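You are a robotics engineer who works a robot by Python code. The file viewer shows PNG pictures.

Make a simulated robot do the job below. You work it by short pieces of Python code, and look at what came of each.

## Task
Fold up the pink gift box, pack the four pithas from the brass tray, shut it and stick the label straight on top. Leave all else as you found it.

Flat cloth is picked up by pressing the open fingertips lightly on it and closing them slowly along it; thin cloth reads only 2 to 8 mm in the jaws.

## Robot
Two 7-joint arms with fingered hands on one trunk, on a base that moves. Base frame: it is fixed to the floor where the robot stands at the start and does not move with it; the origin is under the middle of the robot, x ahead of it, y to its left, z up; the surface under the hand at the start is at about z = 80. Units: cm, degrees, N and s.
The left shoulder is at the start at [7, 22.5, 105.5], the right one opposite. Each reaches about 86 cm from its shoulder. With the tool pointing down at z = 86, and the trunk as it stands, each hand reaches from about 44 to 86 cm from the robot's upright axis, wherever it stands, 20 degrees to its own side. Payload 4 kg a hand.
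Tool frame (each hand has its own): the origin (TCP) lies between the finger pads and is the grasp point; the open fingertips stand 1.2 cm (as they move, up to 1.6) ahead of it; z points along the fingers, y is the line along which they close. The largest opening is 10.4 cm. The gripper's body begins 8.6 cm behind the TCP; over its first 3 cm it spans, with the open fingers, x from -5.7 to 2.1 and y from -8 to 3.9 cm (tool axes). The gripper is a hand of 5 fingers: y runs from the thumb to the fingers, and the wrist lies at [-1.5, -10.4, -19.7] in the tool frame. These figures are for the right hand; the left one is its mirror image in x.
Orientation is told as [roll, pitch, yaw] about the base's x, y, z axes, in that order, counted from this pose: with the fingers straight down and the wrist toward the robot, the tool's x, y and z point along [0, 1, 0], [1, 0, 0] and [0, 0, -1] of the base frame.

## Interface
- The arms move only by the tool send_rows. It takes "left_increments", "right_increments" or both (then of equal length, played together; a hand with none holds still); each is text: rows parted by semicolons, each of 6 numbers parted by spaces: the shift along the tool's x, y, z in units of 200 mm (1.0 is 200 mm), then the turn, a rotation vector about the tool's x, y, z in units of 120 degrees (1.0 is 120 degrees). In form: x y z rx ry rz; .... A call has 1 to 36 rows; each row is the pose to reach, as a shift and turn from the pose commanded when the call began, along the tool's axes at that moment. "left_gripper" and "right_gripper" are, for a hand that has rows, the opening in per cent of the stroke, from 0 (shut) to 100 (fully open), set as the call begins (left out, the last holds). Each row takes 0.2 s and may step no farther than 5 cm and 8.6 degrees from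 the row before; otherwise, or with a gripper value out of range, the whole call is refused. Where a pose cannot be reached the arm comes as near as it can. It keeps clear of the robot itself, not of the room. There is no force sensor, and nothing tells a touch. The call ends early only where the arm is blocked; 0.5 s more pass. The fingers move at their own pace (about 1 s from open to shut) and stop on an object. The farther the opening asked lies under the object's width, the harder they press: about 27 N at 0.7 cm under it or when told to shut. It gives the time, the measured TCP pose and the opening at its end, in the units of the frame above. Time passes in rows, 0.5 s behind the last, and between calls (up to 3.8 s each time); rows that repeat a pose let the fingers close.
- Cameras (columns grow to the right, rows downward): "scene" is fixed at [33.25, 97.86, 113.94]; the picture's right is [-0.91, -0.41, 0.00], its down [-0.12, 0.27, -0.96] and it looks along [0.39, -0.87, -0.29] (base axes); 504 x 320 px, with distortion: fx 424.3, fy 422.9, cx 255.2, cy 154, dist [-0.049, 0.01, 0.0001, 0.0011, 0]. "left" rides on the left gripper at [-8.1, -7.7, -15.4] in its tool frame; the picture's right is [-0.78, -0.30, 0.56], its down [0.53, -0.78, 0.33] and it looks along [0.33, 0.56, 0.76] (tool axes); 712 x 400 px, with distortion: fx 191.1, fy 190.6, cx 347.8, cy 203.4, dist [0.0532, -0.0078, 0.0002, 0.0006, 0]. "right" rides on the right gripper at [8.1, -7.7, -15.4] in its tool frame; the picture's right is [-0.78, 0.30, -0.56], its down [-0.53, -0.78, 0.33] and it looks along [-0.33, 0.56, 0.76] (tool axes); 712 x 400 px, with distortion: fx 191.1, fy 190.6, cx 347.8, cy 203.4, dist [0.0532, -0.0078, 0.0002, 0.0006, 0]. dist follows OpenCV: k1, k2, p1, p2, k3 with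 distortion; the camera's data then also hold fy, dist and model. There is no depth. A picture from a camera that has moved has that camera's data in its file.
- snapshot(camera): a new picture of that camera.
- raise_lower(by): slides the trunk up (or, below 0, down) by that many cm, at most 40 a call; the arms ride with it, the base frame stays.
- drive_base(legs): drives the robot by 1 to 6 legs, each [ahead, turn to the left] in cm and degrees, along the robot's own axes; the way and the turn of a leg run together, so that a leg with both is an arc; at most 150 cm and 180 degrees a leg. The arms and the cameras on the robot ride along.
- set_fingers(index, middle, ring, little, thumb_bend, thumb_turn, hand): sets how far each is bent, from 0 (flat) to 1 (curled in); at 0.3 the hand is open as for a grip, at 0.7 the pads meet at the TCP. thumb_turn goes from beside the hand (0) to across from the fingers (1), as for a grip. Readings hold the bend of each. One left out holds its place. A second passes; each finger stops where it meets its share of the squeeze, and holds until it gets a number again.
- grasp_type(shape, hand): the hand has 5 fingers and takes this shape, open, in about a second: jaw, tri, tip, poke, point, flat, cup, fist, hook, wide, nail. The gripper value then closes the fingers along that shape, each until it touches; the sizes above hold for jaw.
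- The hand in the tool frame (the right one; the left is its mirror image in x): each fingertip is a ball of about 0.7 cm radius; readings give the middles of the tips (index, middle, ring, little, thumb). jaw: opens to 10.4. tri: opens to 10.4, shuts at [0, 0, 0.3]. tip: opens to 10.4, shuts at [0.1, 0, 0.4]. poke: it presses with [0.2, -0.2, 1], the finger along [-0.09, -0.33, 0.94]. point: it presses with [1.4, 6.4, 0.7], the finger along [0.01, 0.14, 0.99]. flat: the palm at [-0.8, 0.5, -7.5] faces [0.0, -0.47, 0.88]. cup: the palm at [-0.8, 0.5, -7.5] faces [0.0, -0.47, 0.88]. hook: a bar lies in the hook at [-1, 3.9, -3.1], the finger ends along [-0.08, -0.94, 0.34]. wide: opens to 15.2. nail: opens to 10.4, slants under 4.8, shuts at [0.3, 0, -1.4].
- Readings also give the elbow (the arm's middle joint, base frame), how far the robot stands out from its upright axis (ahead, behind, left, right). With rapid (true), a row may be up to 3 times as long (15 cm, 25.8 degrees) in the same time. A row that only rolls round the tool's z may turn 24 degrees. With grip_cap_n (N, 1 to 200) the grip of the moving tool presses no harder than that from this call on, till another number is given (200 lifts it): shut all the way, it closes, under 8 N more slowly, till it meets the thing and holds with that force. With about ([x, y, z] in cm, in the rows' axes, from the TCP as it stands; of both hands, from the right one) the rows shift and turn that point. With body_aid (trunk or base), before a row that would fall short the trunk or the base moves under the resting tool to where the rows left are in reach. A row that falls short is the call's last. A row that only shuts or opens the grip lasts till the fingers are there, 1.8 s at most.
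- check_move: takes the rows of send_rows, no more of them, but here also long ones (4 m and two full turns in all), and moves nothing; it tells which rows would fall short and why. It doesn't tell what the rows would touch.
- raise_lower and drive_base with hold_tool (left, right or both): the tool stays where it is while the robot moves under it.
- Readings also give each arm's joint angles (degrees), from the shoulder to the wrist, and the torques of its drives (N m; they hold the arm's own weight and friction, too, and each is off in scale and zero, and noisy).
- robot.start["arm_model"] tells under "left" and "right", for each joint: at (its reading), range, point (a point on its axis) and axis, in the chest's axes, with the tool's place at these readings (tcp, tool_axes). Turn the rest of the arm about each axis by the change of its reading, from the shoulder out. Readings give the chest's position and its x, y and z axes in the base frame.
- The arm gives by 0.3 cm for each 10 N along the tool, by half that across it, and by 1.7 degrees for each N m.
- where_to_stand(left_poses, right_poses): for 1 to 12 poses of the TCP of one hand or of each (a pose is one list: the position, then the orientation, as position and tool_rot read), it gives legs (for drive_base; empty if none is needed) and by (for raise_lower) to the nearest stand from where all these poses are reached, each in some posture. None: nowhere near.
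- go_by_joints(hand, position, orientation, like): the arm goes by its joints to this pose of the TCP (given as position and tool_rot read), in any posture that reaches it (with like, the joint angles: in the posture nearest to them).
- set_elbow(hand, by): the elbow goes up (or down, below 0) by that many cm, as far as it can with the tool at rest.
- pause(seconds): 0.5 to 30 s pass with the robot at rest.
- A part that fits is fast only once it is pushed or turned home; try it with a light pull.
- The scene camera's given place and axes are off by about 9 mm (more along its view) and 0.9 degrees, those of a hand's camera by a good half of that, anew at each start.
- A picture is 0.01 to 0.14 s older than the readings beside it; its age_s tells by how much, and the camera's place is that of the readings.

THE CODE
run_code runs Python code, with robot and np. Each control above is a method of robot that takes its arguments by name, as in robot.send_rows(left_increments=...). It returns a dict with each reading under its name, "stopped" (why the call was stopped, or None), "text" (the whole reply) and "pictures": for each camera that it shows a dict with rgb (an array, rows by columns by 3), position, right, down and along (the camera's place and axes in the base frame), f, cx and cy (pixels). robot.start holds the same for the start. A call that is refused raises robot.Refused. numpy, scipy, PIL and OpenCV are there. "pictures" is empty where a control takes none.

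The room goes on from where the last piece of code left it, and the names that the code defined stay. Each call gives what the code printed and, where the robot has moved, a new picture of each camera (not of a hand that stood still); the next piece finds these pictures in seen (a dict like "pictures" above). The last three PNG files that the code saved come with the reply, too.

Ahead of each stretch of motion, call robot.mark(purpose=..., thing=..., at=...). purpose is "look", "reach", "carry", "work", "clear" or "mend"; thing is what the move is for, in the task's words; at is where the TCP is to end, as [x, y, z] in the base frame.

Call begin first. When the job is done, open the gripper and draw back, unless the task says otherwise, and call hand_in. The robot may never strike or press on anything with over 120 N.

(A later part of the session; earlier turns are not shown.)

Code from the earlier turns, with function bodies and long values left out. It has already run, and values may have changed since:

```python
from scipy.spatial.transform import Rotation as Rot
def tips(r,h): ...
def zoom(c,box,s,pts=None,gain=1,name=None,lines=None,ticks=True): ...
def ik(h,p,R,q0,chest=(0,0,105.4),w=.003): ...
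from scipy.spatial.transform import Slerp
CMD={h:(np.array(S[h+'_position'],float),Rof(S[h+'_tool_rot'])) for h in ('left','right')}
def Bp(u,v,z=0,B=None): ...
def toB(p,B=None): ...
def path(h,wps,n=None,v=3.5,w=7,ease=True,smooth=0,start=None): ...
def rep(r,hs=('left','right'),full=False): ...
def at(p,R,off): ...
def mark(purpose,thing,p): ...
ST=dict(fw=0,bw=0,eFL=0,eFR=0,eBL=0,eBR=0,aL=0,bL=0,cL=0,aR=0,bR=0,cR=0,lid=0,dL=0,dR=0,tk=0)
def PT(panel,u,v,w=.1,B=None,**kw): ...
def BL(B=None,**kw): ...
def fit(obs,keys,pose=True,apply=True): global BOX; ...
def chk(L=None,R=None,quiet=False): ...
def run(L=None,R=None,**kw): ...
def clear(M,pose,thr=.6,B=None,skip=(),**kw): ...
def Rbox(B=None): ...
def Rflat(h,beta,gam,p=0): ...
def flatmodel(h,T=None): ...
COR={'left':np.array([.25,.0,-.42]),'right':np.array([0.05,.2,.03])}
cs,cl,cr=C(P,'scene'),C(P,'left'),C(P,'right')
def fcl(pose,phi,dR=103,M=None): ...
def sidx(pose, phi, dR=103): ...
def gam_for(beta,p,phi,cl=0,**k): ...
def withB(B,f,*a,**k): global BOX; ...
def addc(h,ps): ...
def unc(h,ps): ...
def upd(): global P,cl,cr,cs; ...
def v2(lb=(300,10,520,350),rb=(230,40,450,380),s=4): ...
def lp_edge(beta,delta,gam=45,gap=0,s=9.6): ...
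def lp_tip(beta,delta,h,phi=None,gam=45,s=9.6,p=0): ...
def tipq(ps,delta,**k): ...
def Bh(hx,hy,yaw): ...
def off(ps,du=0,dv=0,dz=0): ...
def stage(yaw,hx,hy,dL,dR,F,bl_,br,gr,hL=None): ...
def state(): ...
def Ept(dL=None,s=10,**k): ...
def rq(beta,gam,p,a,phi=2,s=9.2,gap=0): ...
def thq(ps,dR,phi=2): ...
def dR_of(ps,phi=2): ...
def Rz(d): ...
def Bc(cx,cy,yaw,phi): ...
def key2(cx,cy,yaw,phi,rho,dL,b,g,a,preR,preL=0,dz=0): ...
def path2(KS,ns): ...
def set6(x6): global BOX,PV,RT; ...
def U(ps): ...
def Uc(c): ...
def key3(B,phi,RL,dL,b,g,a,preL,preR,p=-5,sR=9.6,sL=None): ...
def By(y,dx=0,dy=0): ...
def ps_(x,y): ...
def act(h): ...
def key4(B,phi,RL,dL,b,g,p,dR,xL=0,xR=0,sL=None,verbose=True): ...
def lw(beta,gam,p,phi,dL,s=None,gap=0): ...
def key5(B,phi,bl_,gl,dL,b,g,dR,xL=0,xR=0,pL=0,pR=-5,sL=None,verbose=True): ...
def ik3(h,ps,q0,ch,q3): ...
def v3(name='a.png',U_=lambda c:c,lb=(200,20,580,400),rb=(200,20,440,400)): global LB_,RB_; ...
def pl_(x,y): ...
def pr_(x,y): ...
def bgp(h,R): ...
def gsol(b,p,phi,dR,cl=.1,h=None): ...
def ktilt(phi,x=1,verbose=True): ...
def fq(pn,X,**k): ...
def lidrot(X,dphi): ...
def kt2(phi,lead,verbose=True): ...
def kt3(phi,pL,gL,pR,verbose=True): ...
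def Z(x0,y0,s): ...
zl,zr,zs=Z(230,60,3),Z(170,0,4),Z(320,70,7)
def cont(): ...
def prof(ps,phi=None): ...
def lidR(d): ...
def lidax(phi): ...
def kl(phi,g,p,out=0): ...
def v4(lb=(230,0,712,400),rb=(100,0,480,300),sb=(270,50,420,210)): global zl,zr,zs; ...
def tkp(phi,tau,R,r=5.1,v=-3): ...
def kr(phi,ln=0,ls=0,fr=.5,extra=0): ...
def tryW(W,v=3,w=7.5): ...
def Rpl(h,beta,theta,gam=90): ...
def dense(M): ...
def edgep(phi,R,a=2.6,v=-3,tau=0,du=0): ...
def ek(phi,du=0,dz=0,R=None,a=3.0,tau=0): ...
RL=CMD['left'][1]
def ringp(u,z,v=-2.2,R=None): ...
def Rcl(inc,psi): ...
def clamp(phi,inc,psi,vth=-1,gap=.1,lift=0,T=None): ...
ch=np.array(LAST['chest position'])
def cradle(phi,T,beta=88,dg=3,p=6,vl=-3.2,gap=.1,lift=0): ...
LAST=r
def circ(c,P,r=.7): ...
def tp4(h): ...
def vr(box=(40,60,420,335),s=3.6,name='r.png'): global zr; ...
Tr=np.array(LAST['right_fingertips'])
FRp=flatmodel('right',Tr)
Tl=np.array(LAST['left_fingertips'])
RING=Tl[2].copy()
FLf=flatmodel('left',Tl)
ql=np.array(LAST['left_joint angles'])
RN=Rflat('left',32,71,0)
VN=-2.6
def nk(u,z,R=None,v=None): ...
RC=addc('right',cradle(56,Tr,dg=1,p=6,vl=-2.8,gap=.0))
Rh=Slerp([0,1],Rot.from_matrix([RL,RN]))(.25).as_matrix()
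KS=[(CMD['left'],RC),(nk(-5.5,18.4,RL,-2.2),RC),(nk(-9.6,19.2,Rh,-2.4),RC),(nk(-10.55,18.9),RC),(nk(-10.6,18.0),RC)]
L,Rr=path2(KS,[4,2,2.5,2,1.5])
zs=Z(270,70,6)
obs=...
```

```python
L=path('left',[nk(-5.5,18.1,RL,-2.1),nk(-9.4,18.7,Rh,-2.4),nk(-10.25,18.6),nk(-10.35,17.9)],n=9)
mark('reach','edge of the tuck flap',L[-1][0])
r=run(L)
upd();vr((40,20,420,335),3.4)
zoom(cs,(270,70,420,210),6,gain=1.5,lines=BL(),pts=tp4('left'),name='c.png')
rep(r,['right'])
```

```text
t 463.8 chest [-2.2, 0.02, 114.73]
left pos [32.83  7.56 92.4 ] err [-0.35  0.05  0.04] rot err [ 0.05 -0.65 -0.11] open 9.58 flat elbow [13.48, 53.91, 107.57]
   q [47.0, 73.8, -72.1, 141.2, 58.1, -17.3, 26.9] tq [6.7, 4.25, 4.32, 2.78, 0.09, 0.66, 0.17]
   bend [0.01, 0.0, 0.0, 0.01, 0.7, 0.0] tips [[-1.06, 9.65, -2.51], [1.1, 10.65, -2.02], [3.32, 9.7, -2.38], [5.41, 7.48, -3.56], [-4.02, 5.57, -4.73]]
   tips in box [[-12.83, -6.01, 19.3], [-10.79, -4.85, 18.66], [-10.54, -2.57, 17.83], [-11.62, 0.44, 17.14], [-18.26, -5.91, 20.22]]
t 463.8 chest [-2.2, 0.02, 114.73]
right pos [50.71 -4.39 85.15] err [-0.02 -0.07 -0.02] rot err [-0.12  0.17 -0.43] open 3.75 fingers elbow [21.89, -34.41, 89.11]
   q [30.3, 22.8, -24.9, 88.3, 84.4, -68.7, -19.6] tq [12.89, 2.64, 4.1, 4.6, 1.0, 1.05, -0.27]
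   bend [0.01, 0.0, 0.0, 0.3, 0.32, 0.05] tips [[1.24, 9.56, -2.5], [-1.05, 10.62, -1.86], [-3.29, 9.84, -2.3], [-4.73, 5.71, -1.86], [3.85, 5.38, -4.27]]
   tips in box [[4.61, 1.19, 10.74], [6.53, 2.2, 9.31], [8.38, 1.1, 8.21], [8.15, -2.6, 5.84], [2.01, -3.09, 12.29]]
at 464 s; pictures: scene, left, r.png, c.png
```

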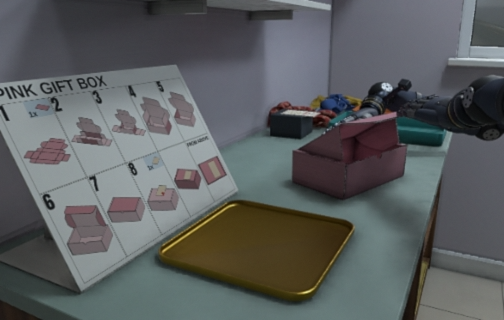

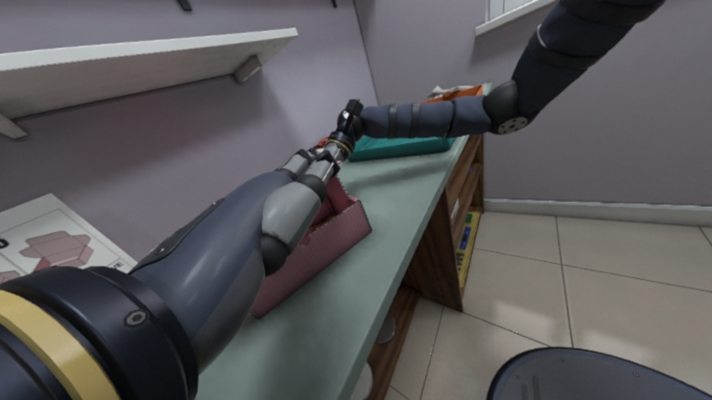

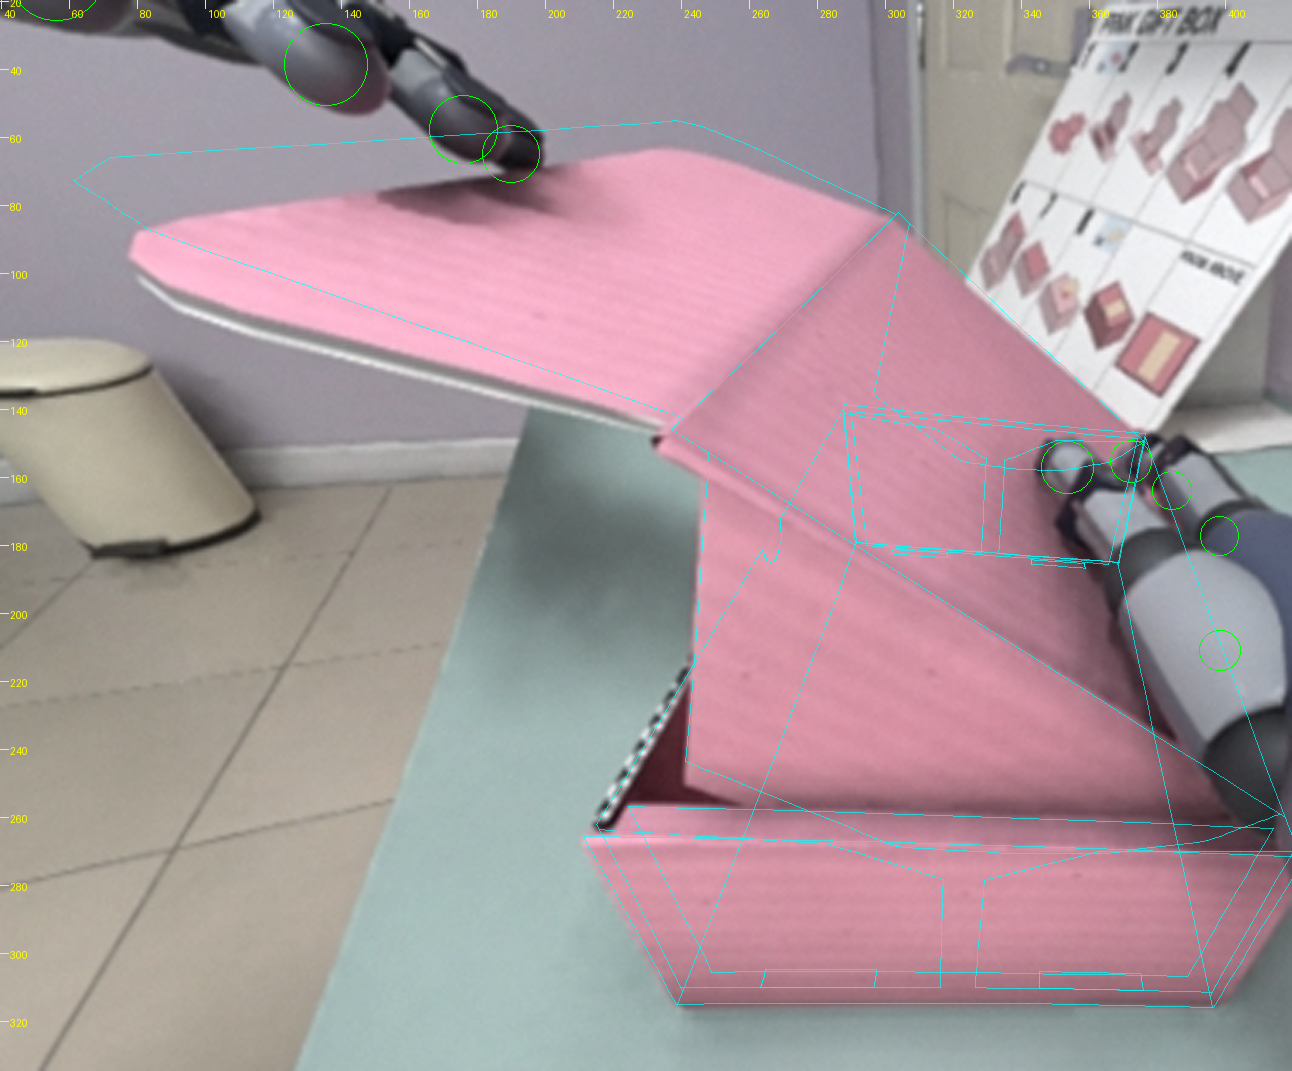

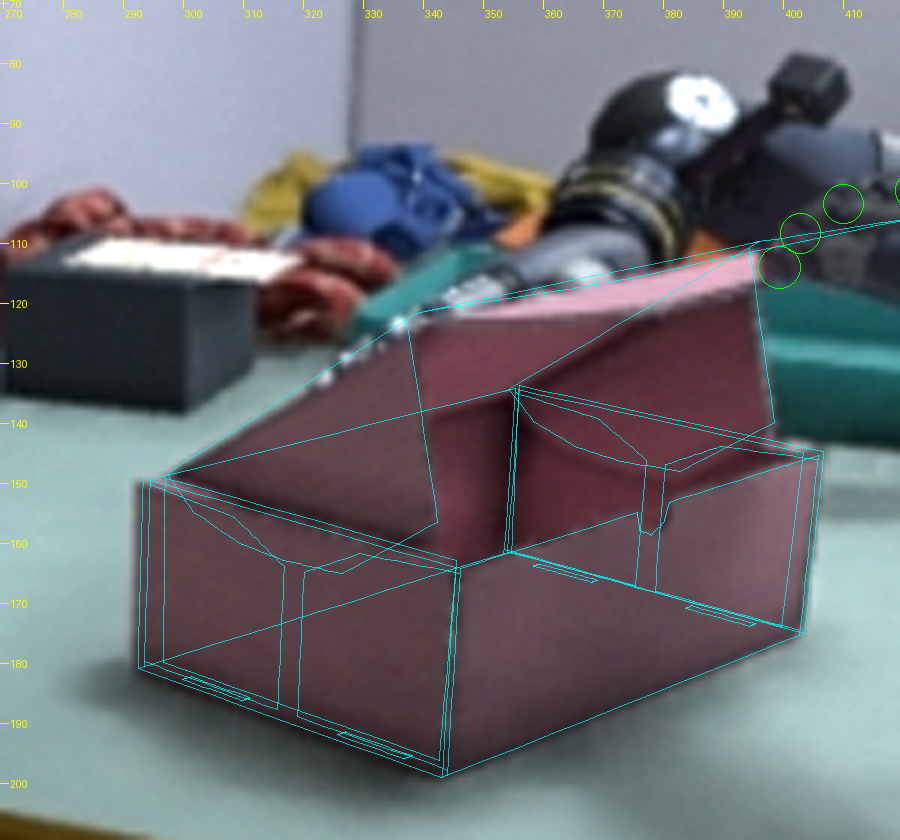

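```python
obs=[(cr,'lid',(28.85,-10.6),zr(660,445)),(cr,'tk',(35.8,-8.6,-.05),zr(143,230)),(cr,'tk',((35.8,-8,-.05),(35.8,8,-.05)),zr(400,191)),(cr,'tk',((35.8,-8,-.05),(35.8,8,-.05)),zr(640,152)),(cr,'tk',((29,-10.15,.1),(34,-10.07,.1)),zr(270,335)),(cr,'tk',((29,-10.15,.1),(34,-10.07,.1)),zr(500,390)),(cr,'dR',(25.87,-17.1),zr(686,785)),
(cr,'owR',(-7.28,-19.17,0),zr(582,841)),(cr,'base',(-7.3,-11.7,0),zr(678,1012)),(cr,'base',(7.3,-11.7,0),zr(1220,1010)),
(cs,'lid',(28.85,10.6),zs(412,322)),(cs,'base',(-7.3,11.7,0),zs(440,780)),(cs,'base',(7.3,11.7,0),zs(135,670)),(cs,'base',(-7.3,-11.7,0),zs(800,637))]
fit(obs,['lid','tk'])
print('edge',toB(PT('tk',35.8,0,0)),'tips',np.round(toB(tips(LAST,'left')),2).tolist())
I1=zoom(cr,(130,20,260,100),8,gain=1.8,pts=tp4('left'),lines=BL());I2=zoom(cr,(130,20,260,100),8,gain=2.2)
I1.save('a.png');I2.save('b.png')
zoom(cl,(280,120,380,220),9,gain=2.2,pts=tp4('left'),lines=BL(),name='l.png')
```

```text
box [ 52.03   2.19  79.92 -24.79] {'lid': 55.8, 'tk': 23.8} res [0.6, 1.4, 0.3, 0.9, 0.7, 0.1, 3.9, 0.5, 0.7, 1.8, 0.9, 0.5, 0.2, 0.9]
edge [-11.3    0.    16.79] tips [[-12.91, -6.03, 19.3], [-10.87, -4.87, 18.66], [-10.63, -2.59, 17.83], [-11.72, 0.42, 17.14], [-18.33, -5.96, 20.22]]
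at 464 s; pictures: a.png, b.png, l.png
```

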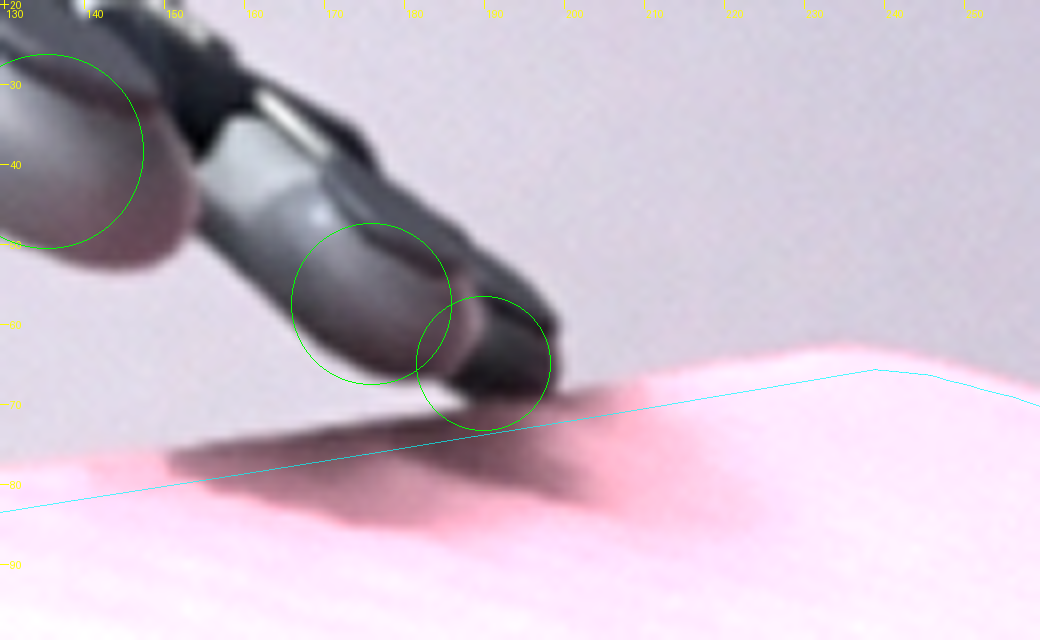

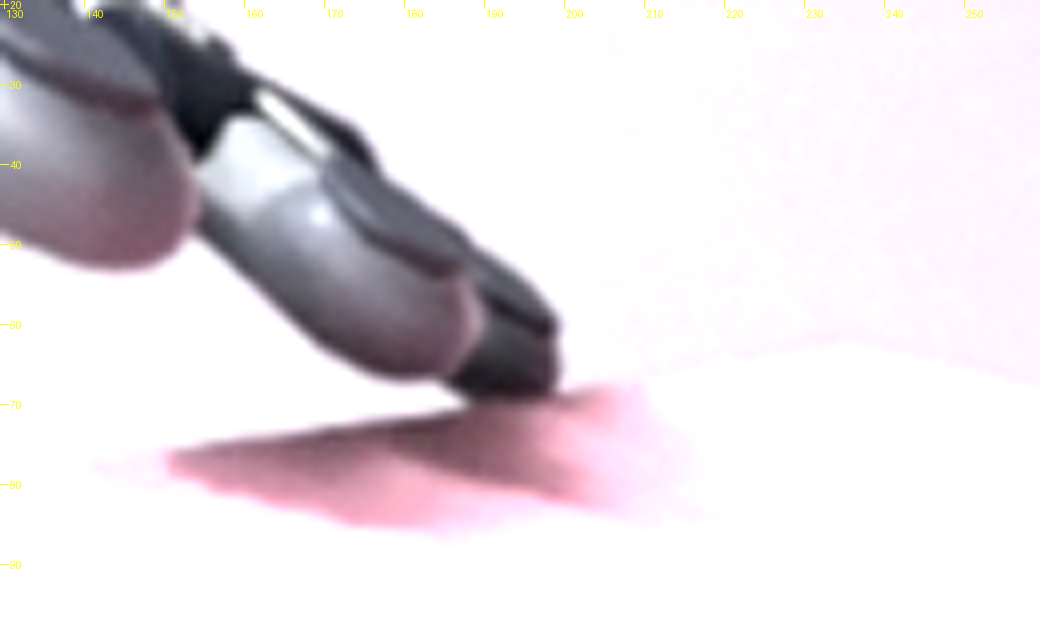

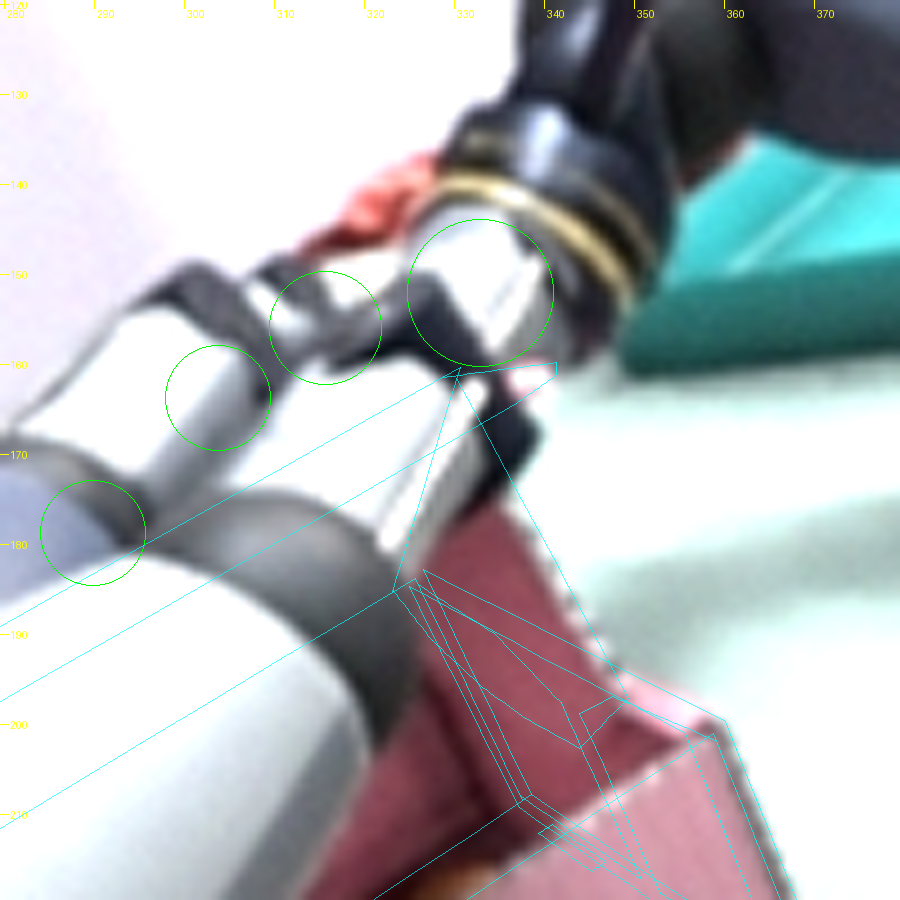

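```python
Tl=np.array(LAST['left_fingertips']);FLf=flatmodel('left',Tl)
COR['left']=CMD['left'][0]-act('left')[0];print(COR['left'])
def Rth(th): return Rot.from_rotvec(Rbox()@np.array([0,1.,0])*np.radians(th)).as_matrix()@RN
def tkr(phi,tau,r,R,du=0): return addc('left',off(at(PT('tk',28.8+r,VN,-.76,lid=phi,tk=tau),R,RING),du))
def rnotch(phi,tau,R):
    e=toB(PT('tk',35.8,0,-.05,lid=phi,tk=tau))[[0,2]];last=None
    for r in np.arange(7.2,5.2,-.02):
        ps=unc('left',tkr(phi,tau,r,R));l=toB(ps[0]+R@Tl[3])[[0,2]];d=np.linalg.norm(l-e)
        if d<.68: return r
        if last is not None and d>last: return r
        last=d
    return r
wps=[]
for tau,th,du in ((36,-2,.1),(46,-5,.2),(56,-8,.3),(66,-11,.35),(76,-12,.35),(83,-12,.35)):
    R=Rth(th);r=rnotch(55,tau,R)
    if tau>76:r=min(r,5.6)
    w=tkr(55,tau,r,R,du);wps.append(w);ps=unc('left',w)
    print(tau,round(r,2),np.round(toB(ps[0]+Tl[2:4]@R.T),2).tolist(),clear(FLf,off(ps,-du),.4,lid=55,tk=tau))
L=path('left',wps,n=12);print(chk(L))
```

```text
[ 0.35 -0.05 -0.04]
36 6.58 [[-10.81, -2.6, 16.35], [-11.89, 0.4, 15.61]] {'lit-tk-': -0.1, 'ring-tk-': 0.1}
46 6.48 [[-10.64, -2.6, 15.21], [-11.67, 0.4, 14.42]] {'lit-tk-': -0.1, 'ring-tk-': 0.1}
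56 6.38 [[-10.27, -2.6, 14.12], [-11.27, 0.4, 13.28]] {'lit-tk-': -0.0, 'ring-tk-': 0.1}
66 6.24 [[-9.75, -2.6, 13.13], [-10.7, 0.4, 12.24]] {'lit-tk-': -0.0, 'ring-tk-': 0.1}
76 5.92 [[-8.98, -2.6, 12.37], [-9.92, 0.4, 11.46]] {'lit-tk-': 0.0, 'ring-tk-': 0.1}
83 5.6 [[-8.34, -2.6, 12.02], [-9.27, 0.4, 11.11]] {'lit-tk-': 0.1, 'ring-tk-': 0.1}
12 rows: every row is in reach
True
at 464 s; pictures: scene
```

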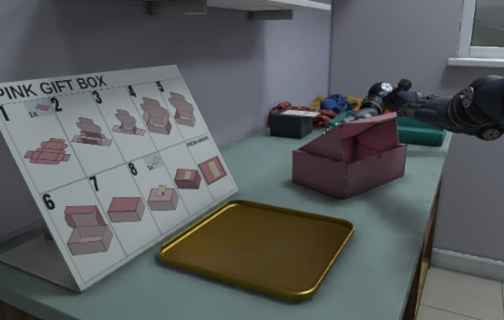

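```python
mark('work','tuck flap of the gift box',L[-1][0])
r=run(L)
upd();vr((40,20,420,335),3.4)
zoom(cs,(270,70,440,210),6,gain=1.5,lines=BL(),pts=tp4('left'),name='c.png')
rep(r,['right'])
```

```text
t 466.7 chest [-2.2, 0.01, 114.73]
left pos [36.25  5.96 85.08] err [-0.11 -0.02  0.21] rot err [ 0.09 -0.53  0.08] open 9.58 flat elbow [13.28, 51.61, 100.94]
   q [28.6, 63.9, -68.1, 127.3, 36.1, -1.7, 25.2] tq [6.24, 6.04, 5.16, 4.53, 0.01, 0.68, 0.3]
   bend [0.01, 0.0, 0.0, 0.0, 0.7, 0.0] tips [[-1.06, 9.65, -2.51], [1.1, 10.65, -2.02], [3.32, 9.7, -2.38], [5.49, 7.63, -3.7], [-4.02, 5.57, -4.73]]
   tips in box [[-10.67, -6.04, 13.23], [-8.55, -4.87, 13.03], [-8.15, -2.59, 12.26], [-8.99, 0.5, 11.54], [-16.17, -5.98, 13.02]]
t 466.7 chest [-2.2, 0.01, 114.73]
right pos [50.71 -4.4  85.17] err [-0.02 -0.08 -0.  ] rot err [-0.06  0.25 -0.4 ] open 3.75 fingers elbow [21.89, -34.41, 89.11]
   q [30.3, 22.8, -24.9, 88.3, 84.4, -68.6, -19.6] tq [13.34, 2.58, 4.04, 4.57, 1.0, 0.87, -0.24]
   bend [0.01, 0.0, 0.0, 0.29, 0.32, 0.04] tips [[1.24, 9.56, -2.5], [-1.05, 10.62, -1.86], [-3.29, 9.84, -2.3], [-4.68, 5.7, -1.9], [3.85, 5.38, -4.27]]
   tips in box [[4.51, 1.22, 10.76], [6.43, 2.24, 9.33], [8.27, 1.15, 8.22], [8.03, -2.56, 5.9], [1.93, -3.06, 12.31]]
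at 467 s; pictures: scene, left, r.png, c.png
```

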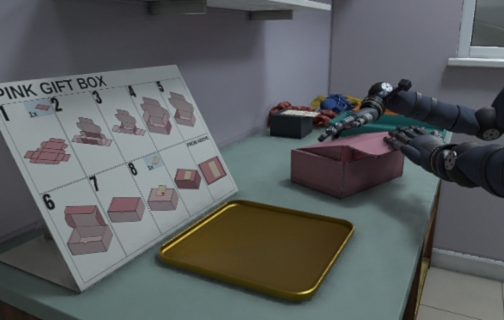

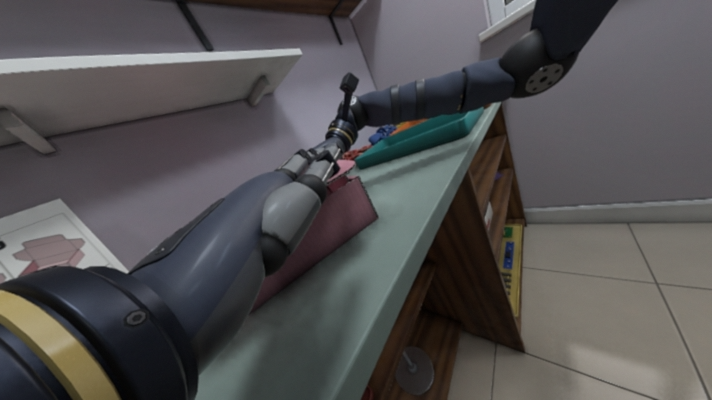

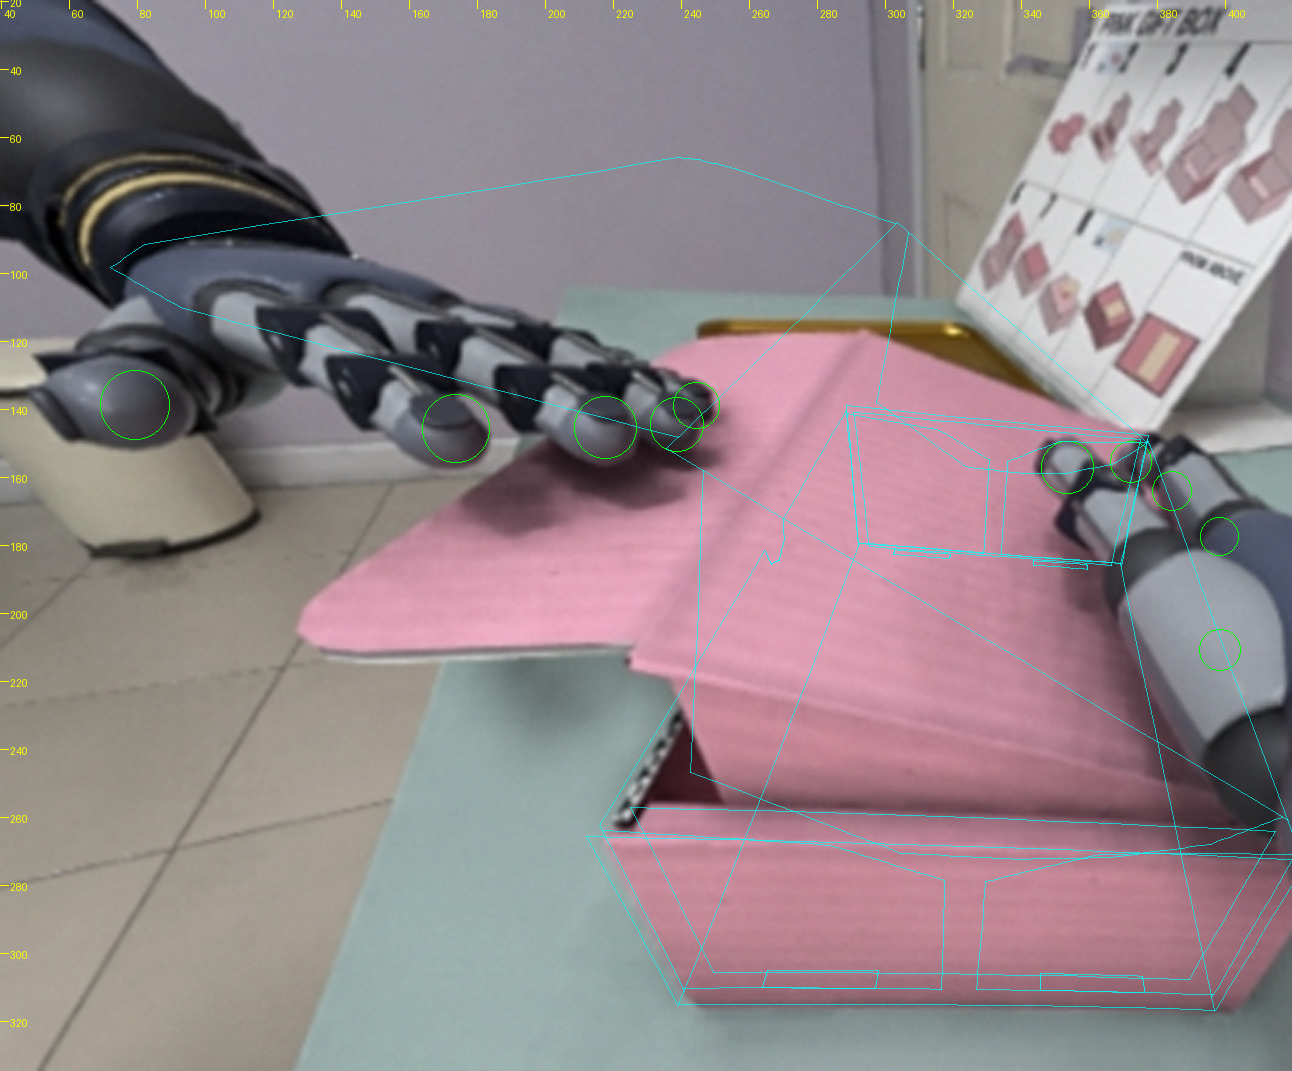

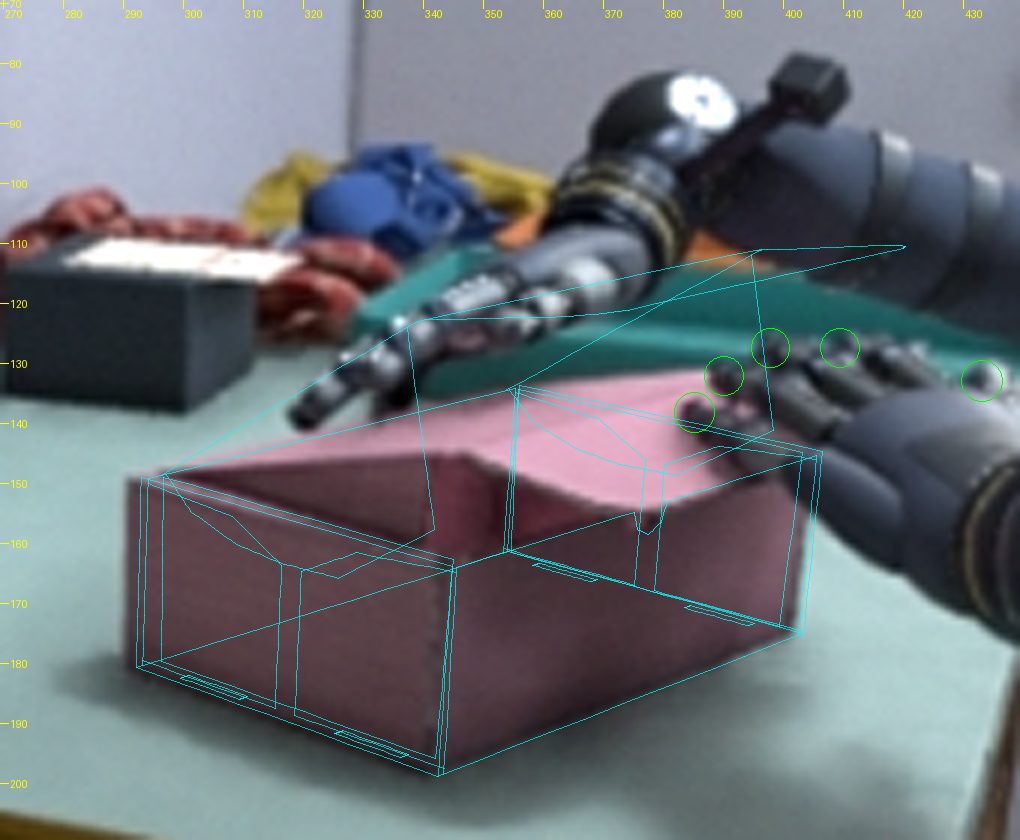

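```python
ST.update(lid=76,tk=26)
obs=[(cr,'lid',(28.85,-10.6),zr(630,666)),(cr,'tk',(35.8,-8.6,-.05),zr(308,600)),(cr,'tk',((35.8,-8,-.05),(35.8,8,-.05)),zr(440,497)),(cr,'tk',((29,-10.15,.1),(34,-10.07,.1)),zr(400,658)),(cr,'tk',((29,-10.15,.1),(34,-10.07,.1)),zr(550,654)),
(cr,'owR',(-7.28,-19.17,0),zr(604,839)),(cr,'base',(-7.3,-11.7,0),zr(695,1008)),(cr,'base',(7.3,-11.7,0),zr(1238,1008)),(cr,'lid',(28.85,10.6),zr(868,330)),
(cs,'lid',(28.85,10.6),zs(445,452)),(cs,'base',(-7.3,11.7,0),zs(428,775)),(cs,'base',(7.3,11.7,0),zs(123,665)),(cs,'base',(-7.3,-11.7,0),zs(792,632))]
fit(obs,['lid','tk'])
print('edge',toB(PT('tk',35.8,0,0)),'apex',toB(PT('lid',28.8,0,0)))
state()
vr((40,20,420,335),3.4)
```

```text
box [ 52.45   2.06  79.92 -24.93] {'lid': 74.8, 'tk': 22.2} res [1.2, 2.3, 1.7, 0.6, 0.4, 1.4, 0.3, 3.0, 1.0, 0.4, 0.6, 0.4, 0.5]
edge [-13.31  -0.    10.47] apex [-6.32  0.   11.33]
{'ring-tk-': 0.5, 'palm-tk-': 0.9, 'ring1-tk-': 1.1, 'lit-tk-': -0.1, 'ring2-tk-': 1.0, 'lit2-tk-': 0.3, 'lit1-tk-': 0.3} [[-11.1, -6.12, 13.23], [-8.98, -4.95, 13.03], [-8.59, -2.66, 12.26], [-9.43, 0.42, 11.54], [-16.6, -6.08, 13.02]]
{'ring-bw-': 0.1, 'palm-bw-': 1.2, 'ring1-bw-': 1.0, 'lit-bw-': -0.4, 'lit2-bw-': -0.1, 'lit1-bw-': -0.2, 'ring-lid-': 0.1, 'palm-lid-': 1.2, 'mid-lid-': 0.6, 'ring1-lid-': 1.0, 'lit-lid+': 0.3, 'lit2-lid+': 0.0, 'lit1-lid+': 0.0} [[4.06, 1.18, 10.76], [5.98, 2.2, 9.33], [7.83, 1.12, 8.22], [7.6, -2.6, 5.9], [1.5, -3.12, 12.31]]
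at 467 s; pictures: r.png
```

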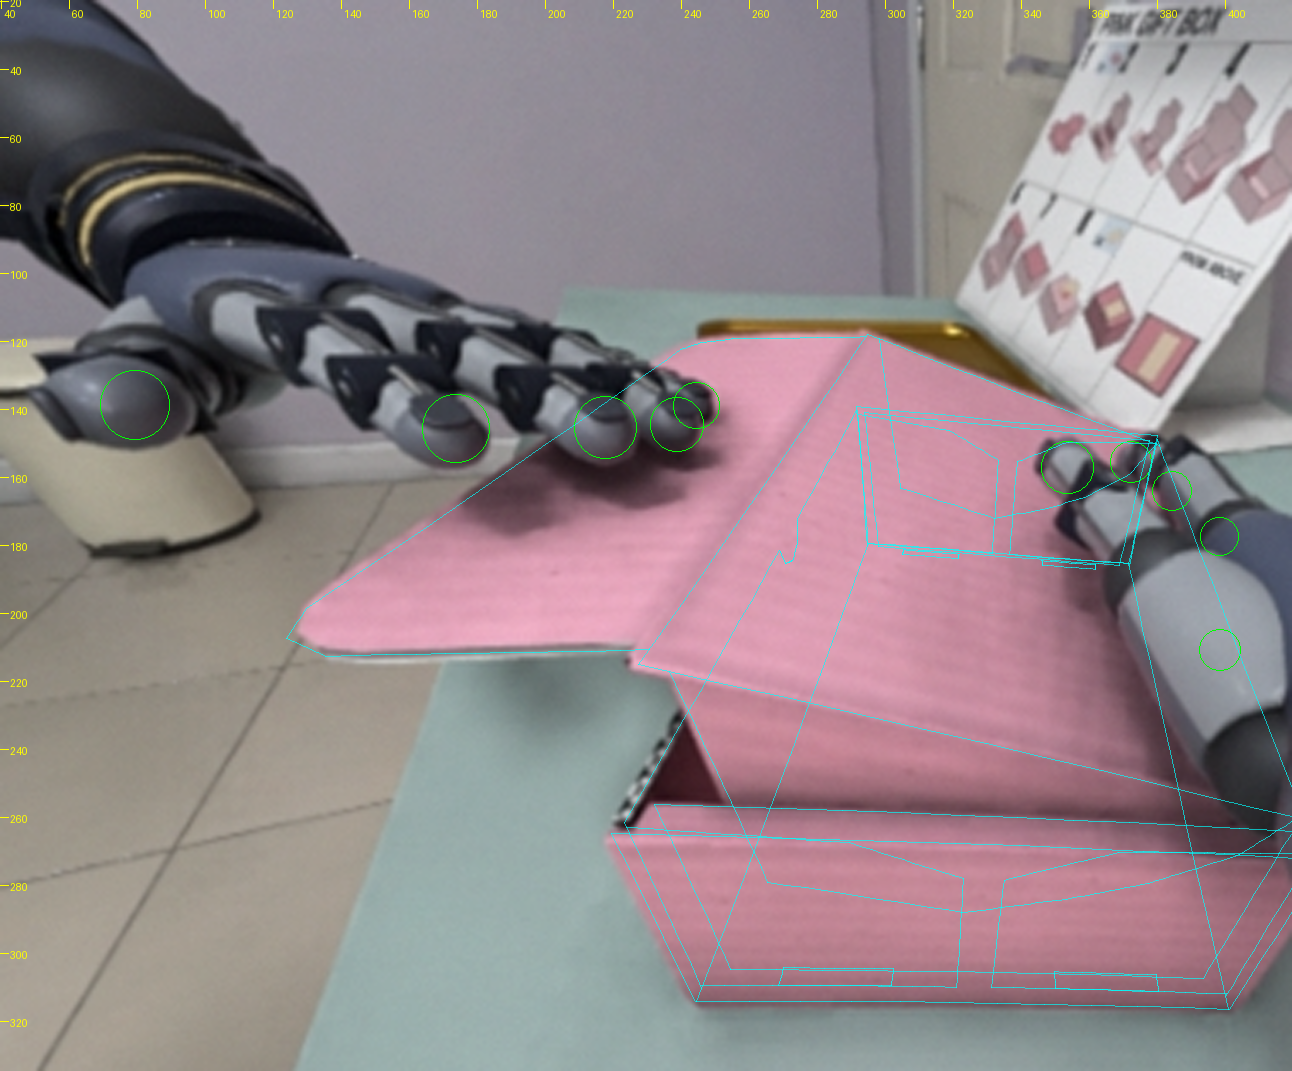

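```python
Tl=np.array(LAST['left_fingertips']);FLf=flatmodel('left',Tl)
for b,g in ((28,69),(32,66),(37,60),(41,56),(44,52),(48,52)):
    R=Rflat('left',b,g,0);d=(Rbox().T@R@(Tl-Tl[2]).T).T;print(b,g,np.round(d[[1,3]][:,[0,2]],2).tolist(),'row',round(np.degrees(np.arctan2(-d[3,2],-d[3,0]))),'dist',round(np.hypot(d[3,0],d[3,2]),2))
COR['left']=np.array([.25,0,-.12])
RN=Rflat('left',28,69,0);VN=-2.4
Rm_=Slerp([0,1],Rot.from_matrix([CMD['left'][1],RN]))
RC2=(CMD['right'][0]+[0,0,.35],CMD['right'][1])
KS=[(nk(-9.2,15.3,Rm_(.5).as_matrix()),RC2),(nk(-10.2,18.2,Rm_(.9).as_matrix()),RC2),(nk(-11.0,18.3),RC2),(nk(-11.05,17.7),RC2)]
L,Rr=path2(KS,[2.5,2.5,1.5,1.5]);print(chk(L,Rr),[round(ik('left',*unc('left',w),np.array(LAST['left_joint angles']),ch)[0][3]) for w in L])
```

```text
28 69 [[-0.06, 0.92], [-1.18, -0.61]] row 27 dist 1.33
32 66 [[-0.19, 1.03], [-0.99, -0.72]] row 36 dist 1.22
37 60 [[-0.31, 1.23], [-0.77, -0.93]] row 50 dist 1.21
41 56 [[-0.4, 1.35], [-0.6, -1.07]] row 61 dist 1.22
44 52 [[-0.43, 1.47], [-0.5, -1.2]] row 67 dist 1.29
48 52 [[-0.56, 1.47], [-0.29, -1.2]] row 77 dist 1.23
9 rows: every row is in reach
True [129, 132, 136, 138, 141, 143, 143, 143, 143]
at 467 s; pictures: scene
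```

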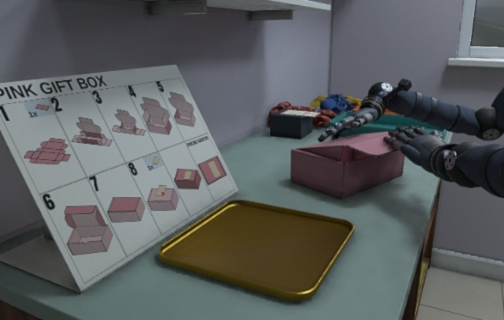

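```python
RN=Rflat('left',28,67,0);VN=-1.9
Rm_=Slerp([0,1],Rot.from_matrix([CMD['left'][1],RN]))
KS=[(nk(-9.2,15.3,Rm_(.5).as_matrix()),RC2),(nk(-10.2,18.2,Rm_(.9).as_matrix()),RC2),(nk(-11.0,18.3),RC2),(nk(-11.05,17.7),RC2)]
L,Rr=path2(KS,[2.5,2.5,1.5,1.5])
mark('mend','edge of the tuck flap',L[-1][0])
r=run(L,Rr)
upd();vr((40,20,420,335),3.4)
zoom(cs,(270,70,440,210),6,gain=1.5,lines=BL(),pts=tp4('left'),name='c.png')
```

```text
t 469.0 chest [-2.05, -0.04, 114.39]
left pos [32.71  7.42 92.73] err [-0.18 -0.06  0.1 ] rot err [-0.01 -0.22  0.18] open 9.58 flat elbow [12.92, 53.8, 106.86]
   q [44.0, 74.3, -69.2, 142.9, 50.3, -18.1, 39.7] tq [6.06, 4.91, 5.04, 3.09, -0.18, 1.01, 0.14]
   bend [0.01, 0.0, 0.0, 0.0, 0.7, 0.0] tips [[-1.06, 9.65, -2.51], [1.14, 10.61, -1.95], [3.32, 9.7, -2.38], [5.51, 7.61, -3.59], [-4.02, 5.57, -4.73]]
   tips in box [[-12.94, -5.39, 19.5], [-11.02, -4.13, 18.61], [-10.98, -1.9, 17.72], [-12.16, 1.03, 16.93], [-18.33, -5.63, 20.65]]
right pos [50.67 -4.39 85.44] err [-0.06 -0.07 -0.08] rot err [-0.06  0.25 -0.4 ] open 3.77 fingers elbow [22.35, -34.61, 88.86]
   q [30.8, 23.0, -24.8, 89.2, 84.3, -69.0, -18.3] tq [12.93, 2.18, 4.15, 4.91, 0.96, 1.06, -0.23]
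   bend [0.01, 0.0, 0.0, 0.29, 0.32, 0.04] tips [[1.24, 9.56, -2.5], [-1.05, 10.62, -1.86], [-3.29, 9.84, -2.3], [-4.69, 5.62, -1.91], [3.85, 5.38, -4.27]]
   tips in box [[4.02, 1.17, 11.03], [5.94, 2.19, 9.6], [7.79, 1.11, 8.49], [7.55, -2.69, 6.15], [1.46, -3.12, 12.58]]
at 469 s; pictures: scene, right, left, r.png, c.png
```

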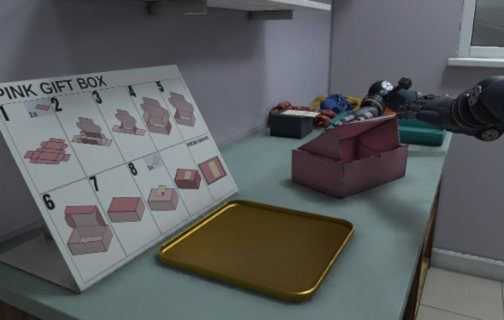

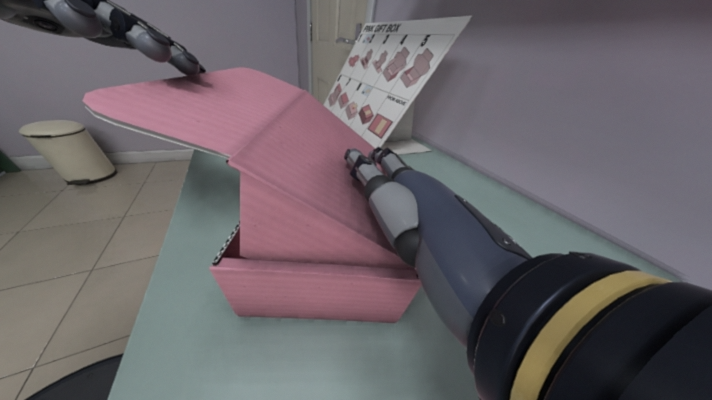

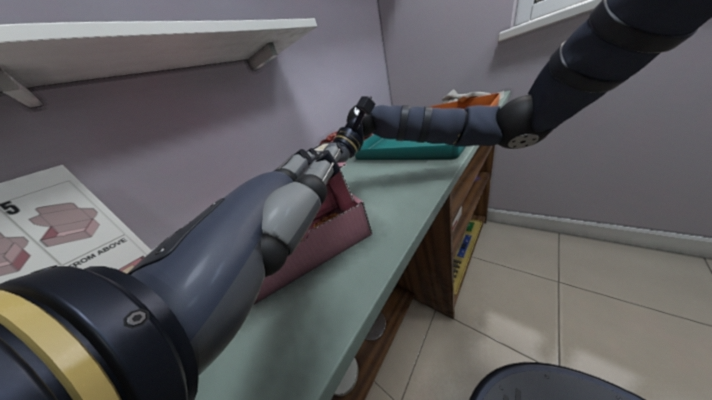

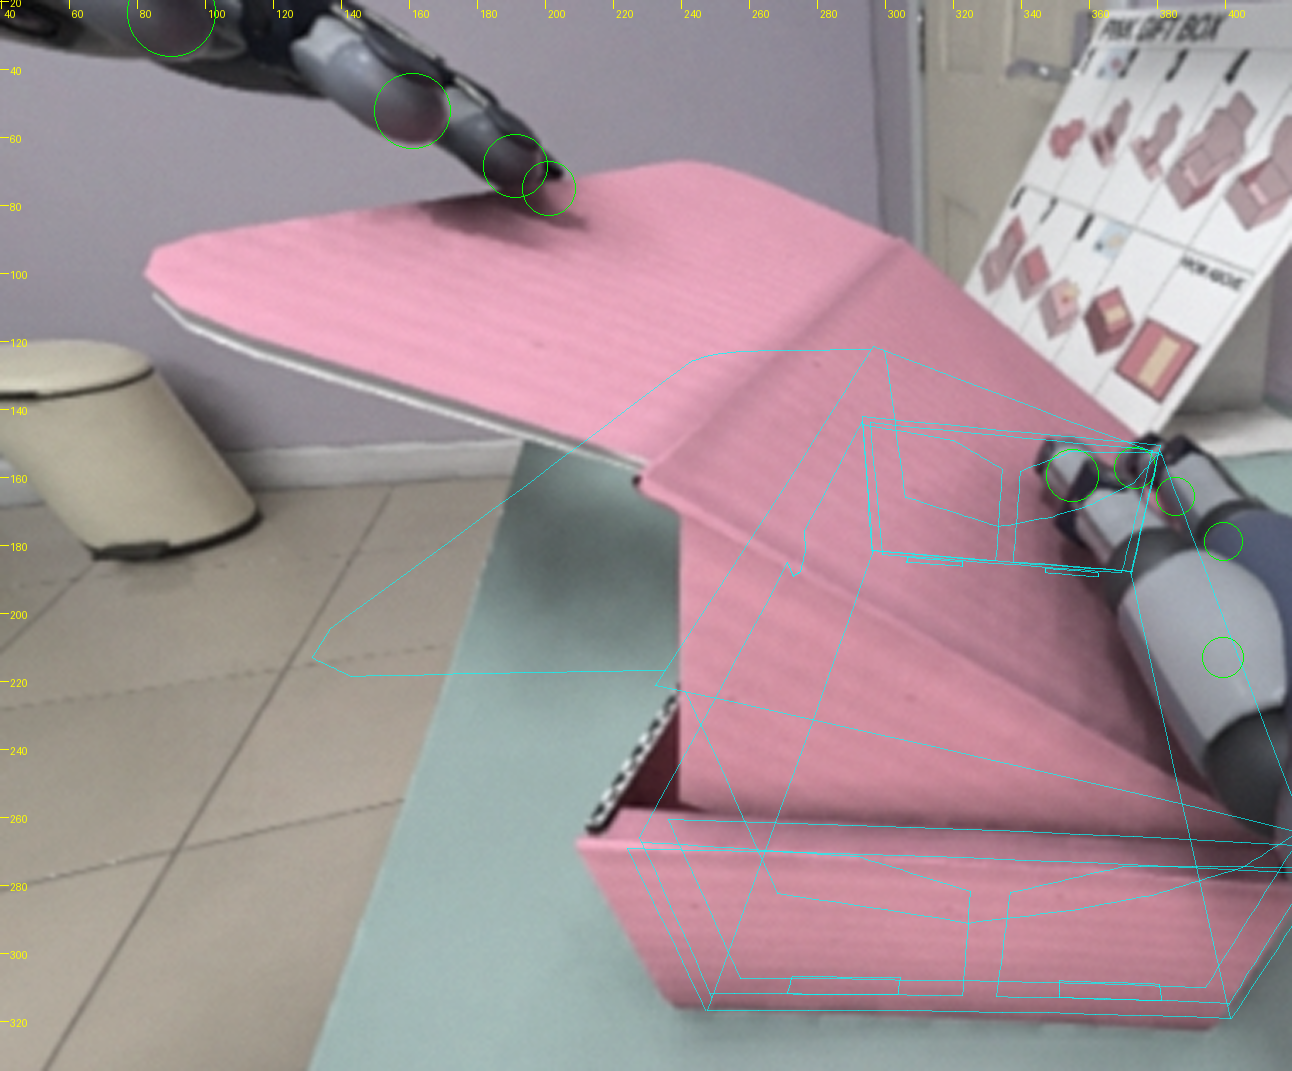

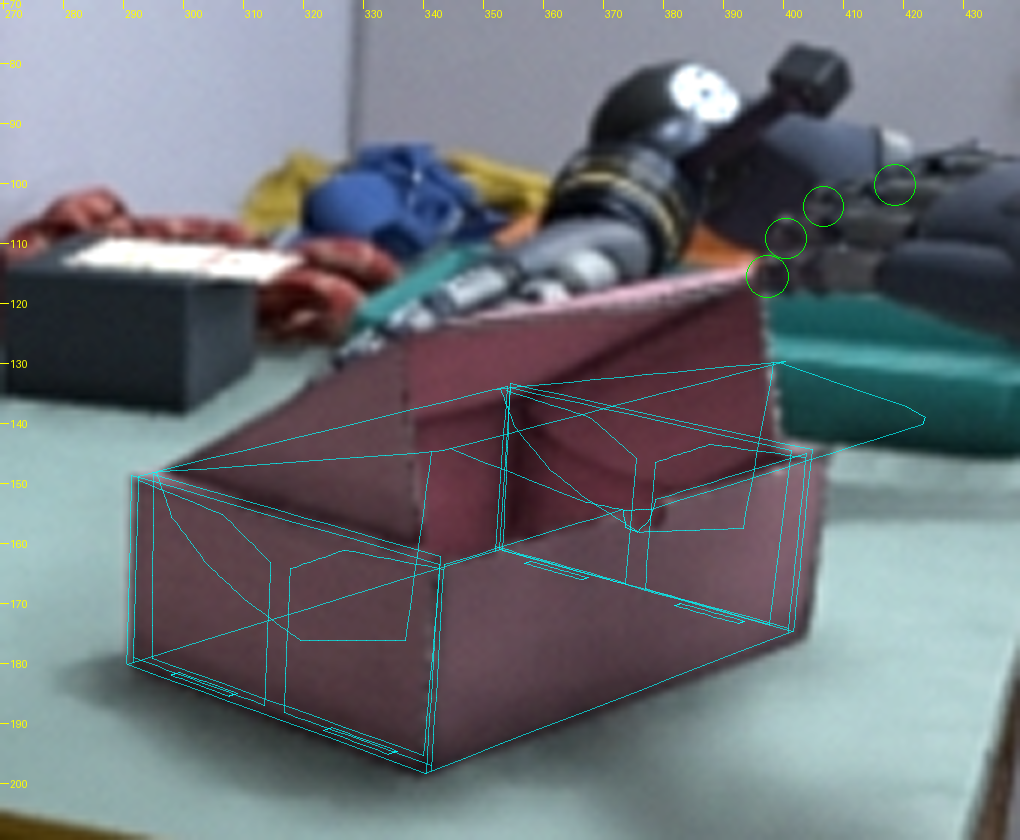

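```python
ST.update(lid=57,tk=19)
obs=[(cr,'lid',(28.85,-10.6),zr(639,486)),(cr,'tk',(35.8,-8.6,-.05),zr(157,252)),(cr,'tk',((35.8,-8,-.05),(35.8,8,-.05)),zr(400,205)),(cr,'tk',((35.8,-8,-.05),(35.8,8,-.05)),zr(640,167)),(cr,'tk',((29,-10.15,.1),(34,-10.07,.1)),zr(270,358)),(cr,'tk',((29,-10.15,.1),(34,-10.07,.1)),zr(500,427)),
(cr,'owR',(-7.28,-19.17,0),zr(575,845)),(cr,'base',(-7.3,-11.7,0),zr(672,1005)),(cr,'base',(7.3,-11.7,0),zr(1213,1030)),(cr,'lid',(28.85,10.6),zr(900,240)),
(cs,'lid',(28.85,10.6),zs(408,328)),(cs,'base',(-7.3,11.7,0),zs(428,775)),(cs,'base',(7.3,11.7,0),zs(128,662)),(cs,'base',(-7.3,-11.7,0),zs(808,640))]
fit(obs,['lid','tk'])
print('edge',toB(PT('tk',35.8,0,0)),'apex',toB(PT('lid',28.8,0,0)))
state()
vr((40,20,420,335),3.4)
zoom(cr,(130,20,260,100),8,gain=1.5,pts=tp4('left'),lines=BL(),name='a.png')
```

```text
box [ 51.88   2.32  79.92 -26.54] {'lid': 57.2, 'tk': 19.1} res [0.8, 0.4, 1.1, 1.0, 0.3, 0.0, 1.0, 1.0, 3.4, 1.1, 1.1, 1.0, 1.4, 0.9]
edge [-11.39   0.    16.92] apex [-4.55  0.   15.26]
{'lit-tk-': -0.6, 'lit1-tk-': 0.9, 'ring-tk-': 0.3, 'ring1-tk-': 0.9} [[-12.16, -5.73, 19.5], [-10.27, -4.41, 18.61], [-10.3, -2.19, 17.72], [-11.56, 0.72, 16.93], [-17.53, -6.12, 20.65]]
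{'lit-bw-': 0.2, 'lit2-bw-': 0.6, 'lit1-bw-': 0.5, 'ring-bw-': 0.7, 'idx-lid-': 0.7, 'ring-lid-': 0.7, 'mid-lid-': 0.5, 'lit-lid-': 0.7, 'th2-lid-': 0.8, 'lit2-lid-': 0.7, 'lit1-lid-': 0.7, 'th-lid-': 0.6, 'th2-dR-': 0.8} [[4.61, 1.31, 11.03], [6.5, 2.38, 9.6], [8.38, 1.35, 8.49], [8.25, -2.45, 6.15], [2.17, -3.06, 12.58]]
at 469 s; pictures: r.png, a.png
```

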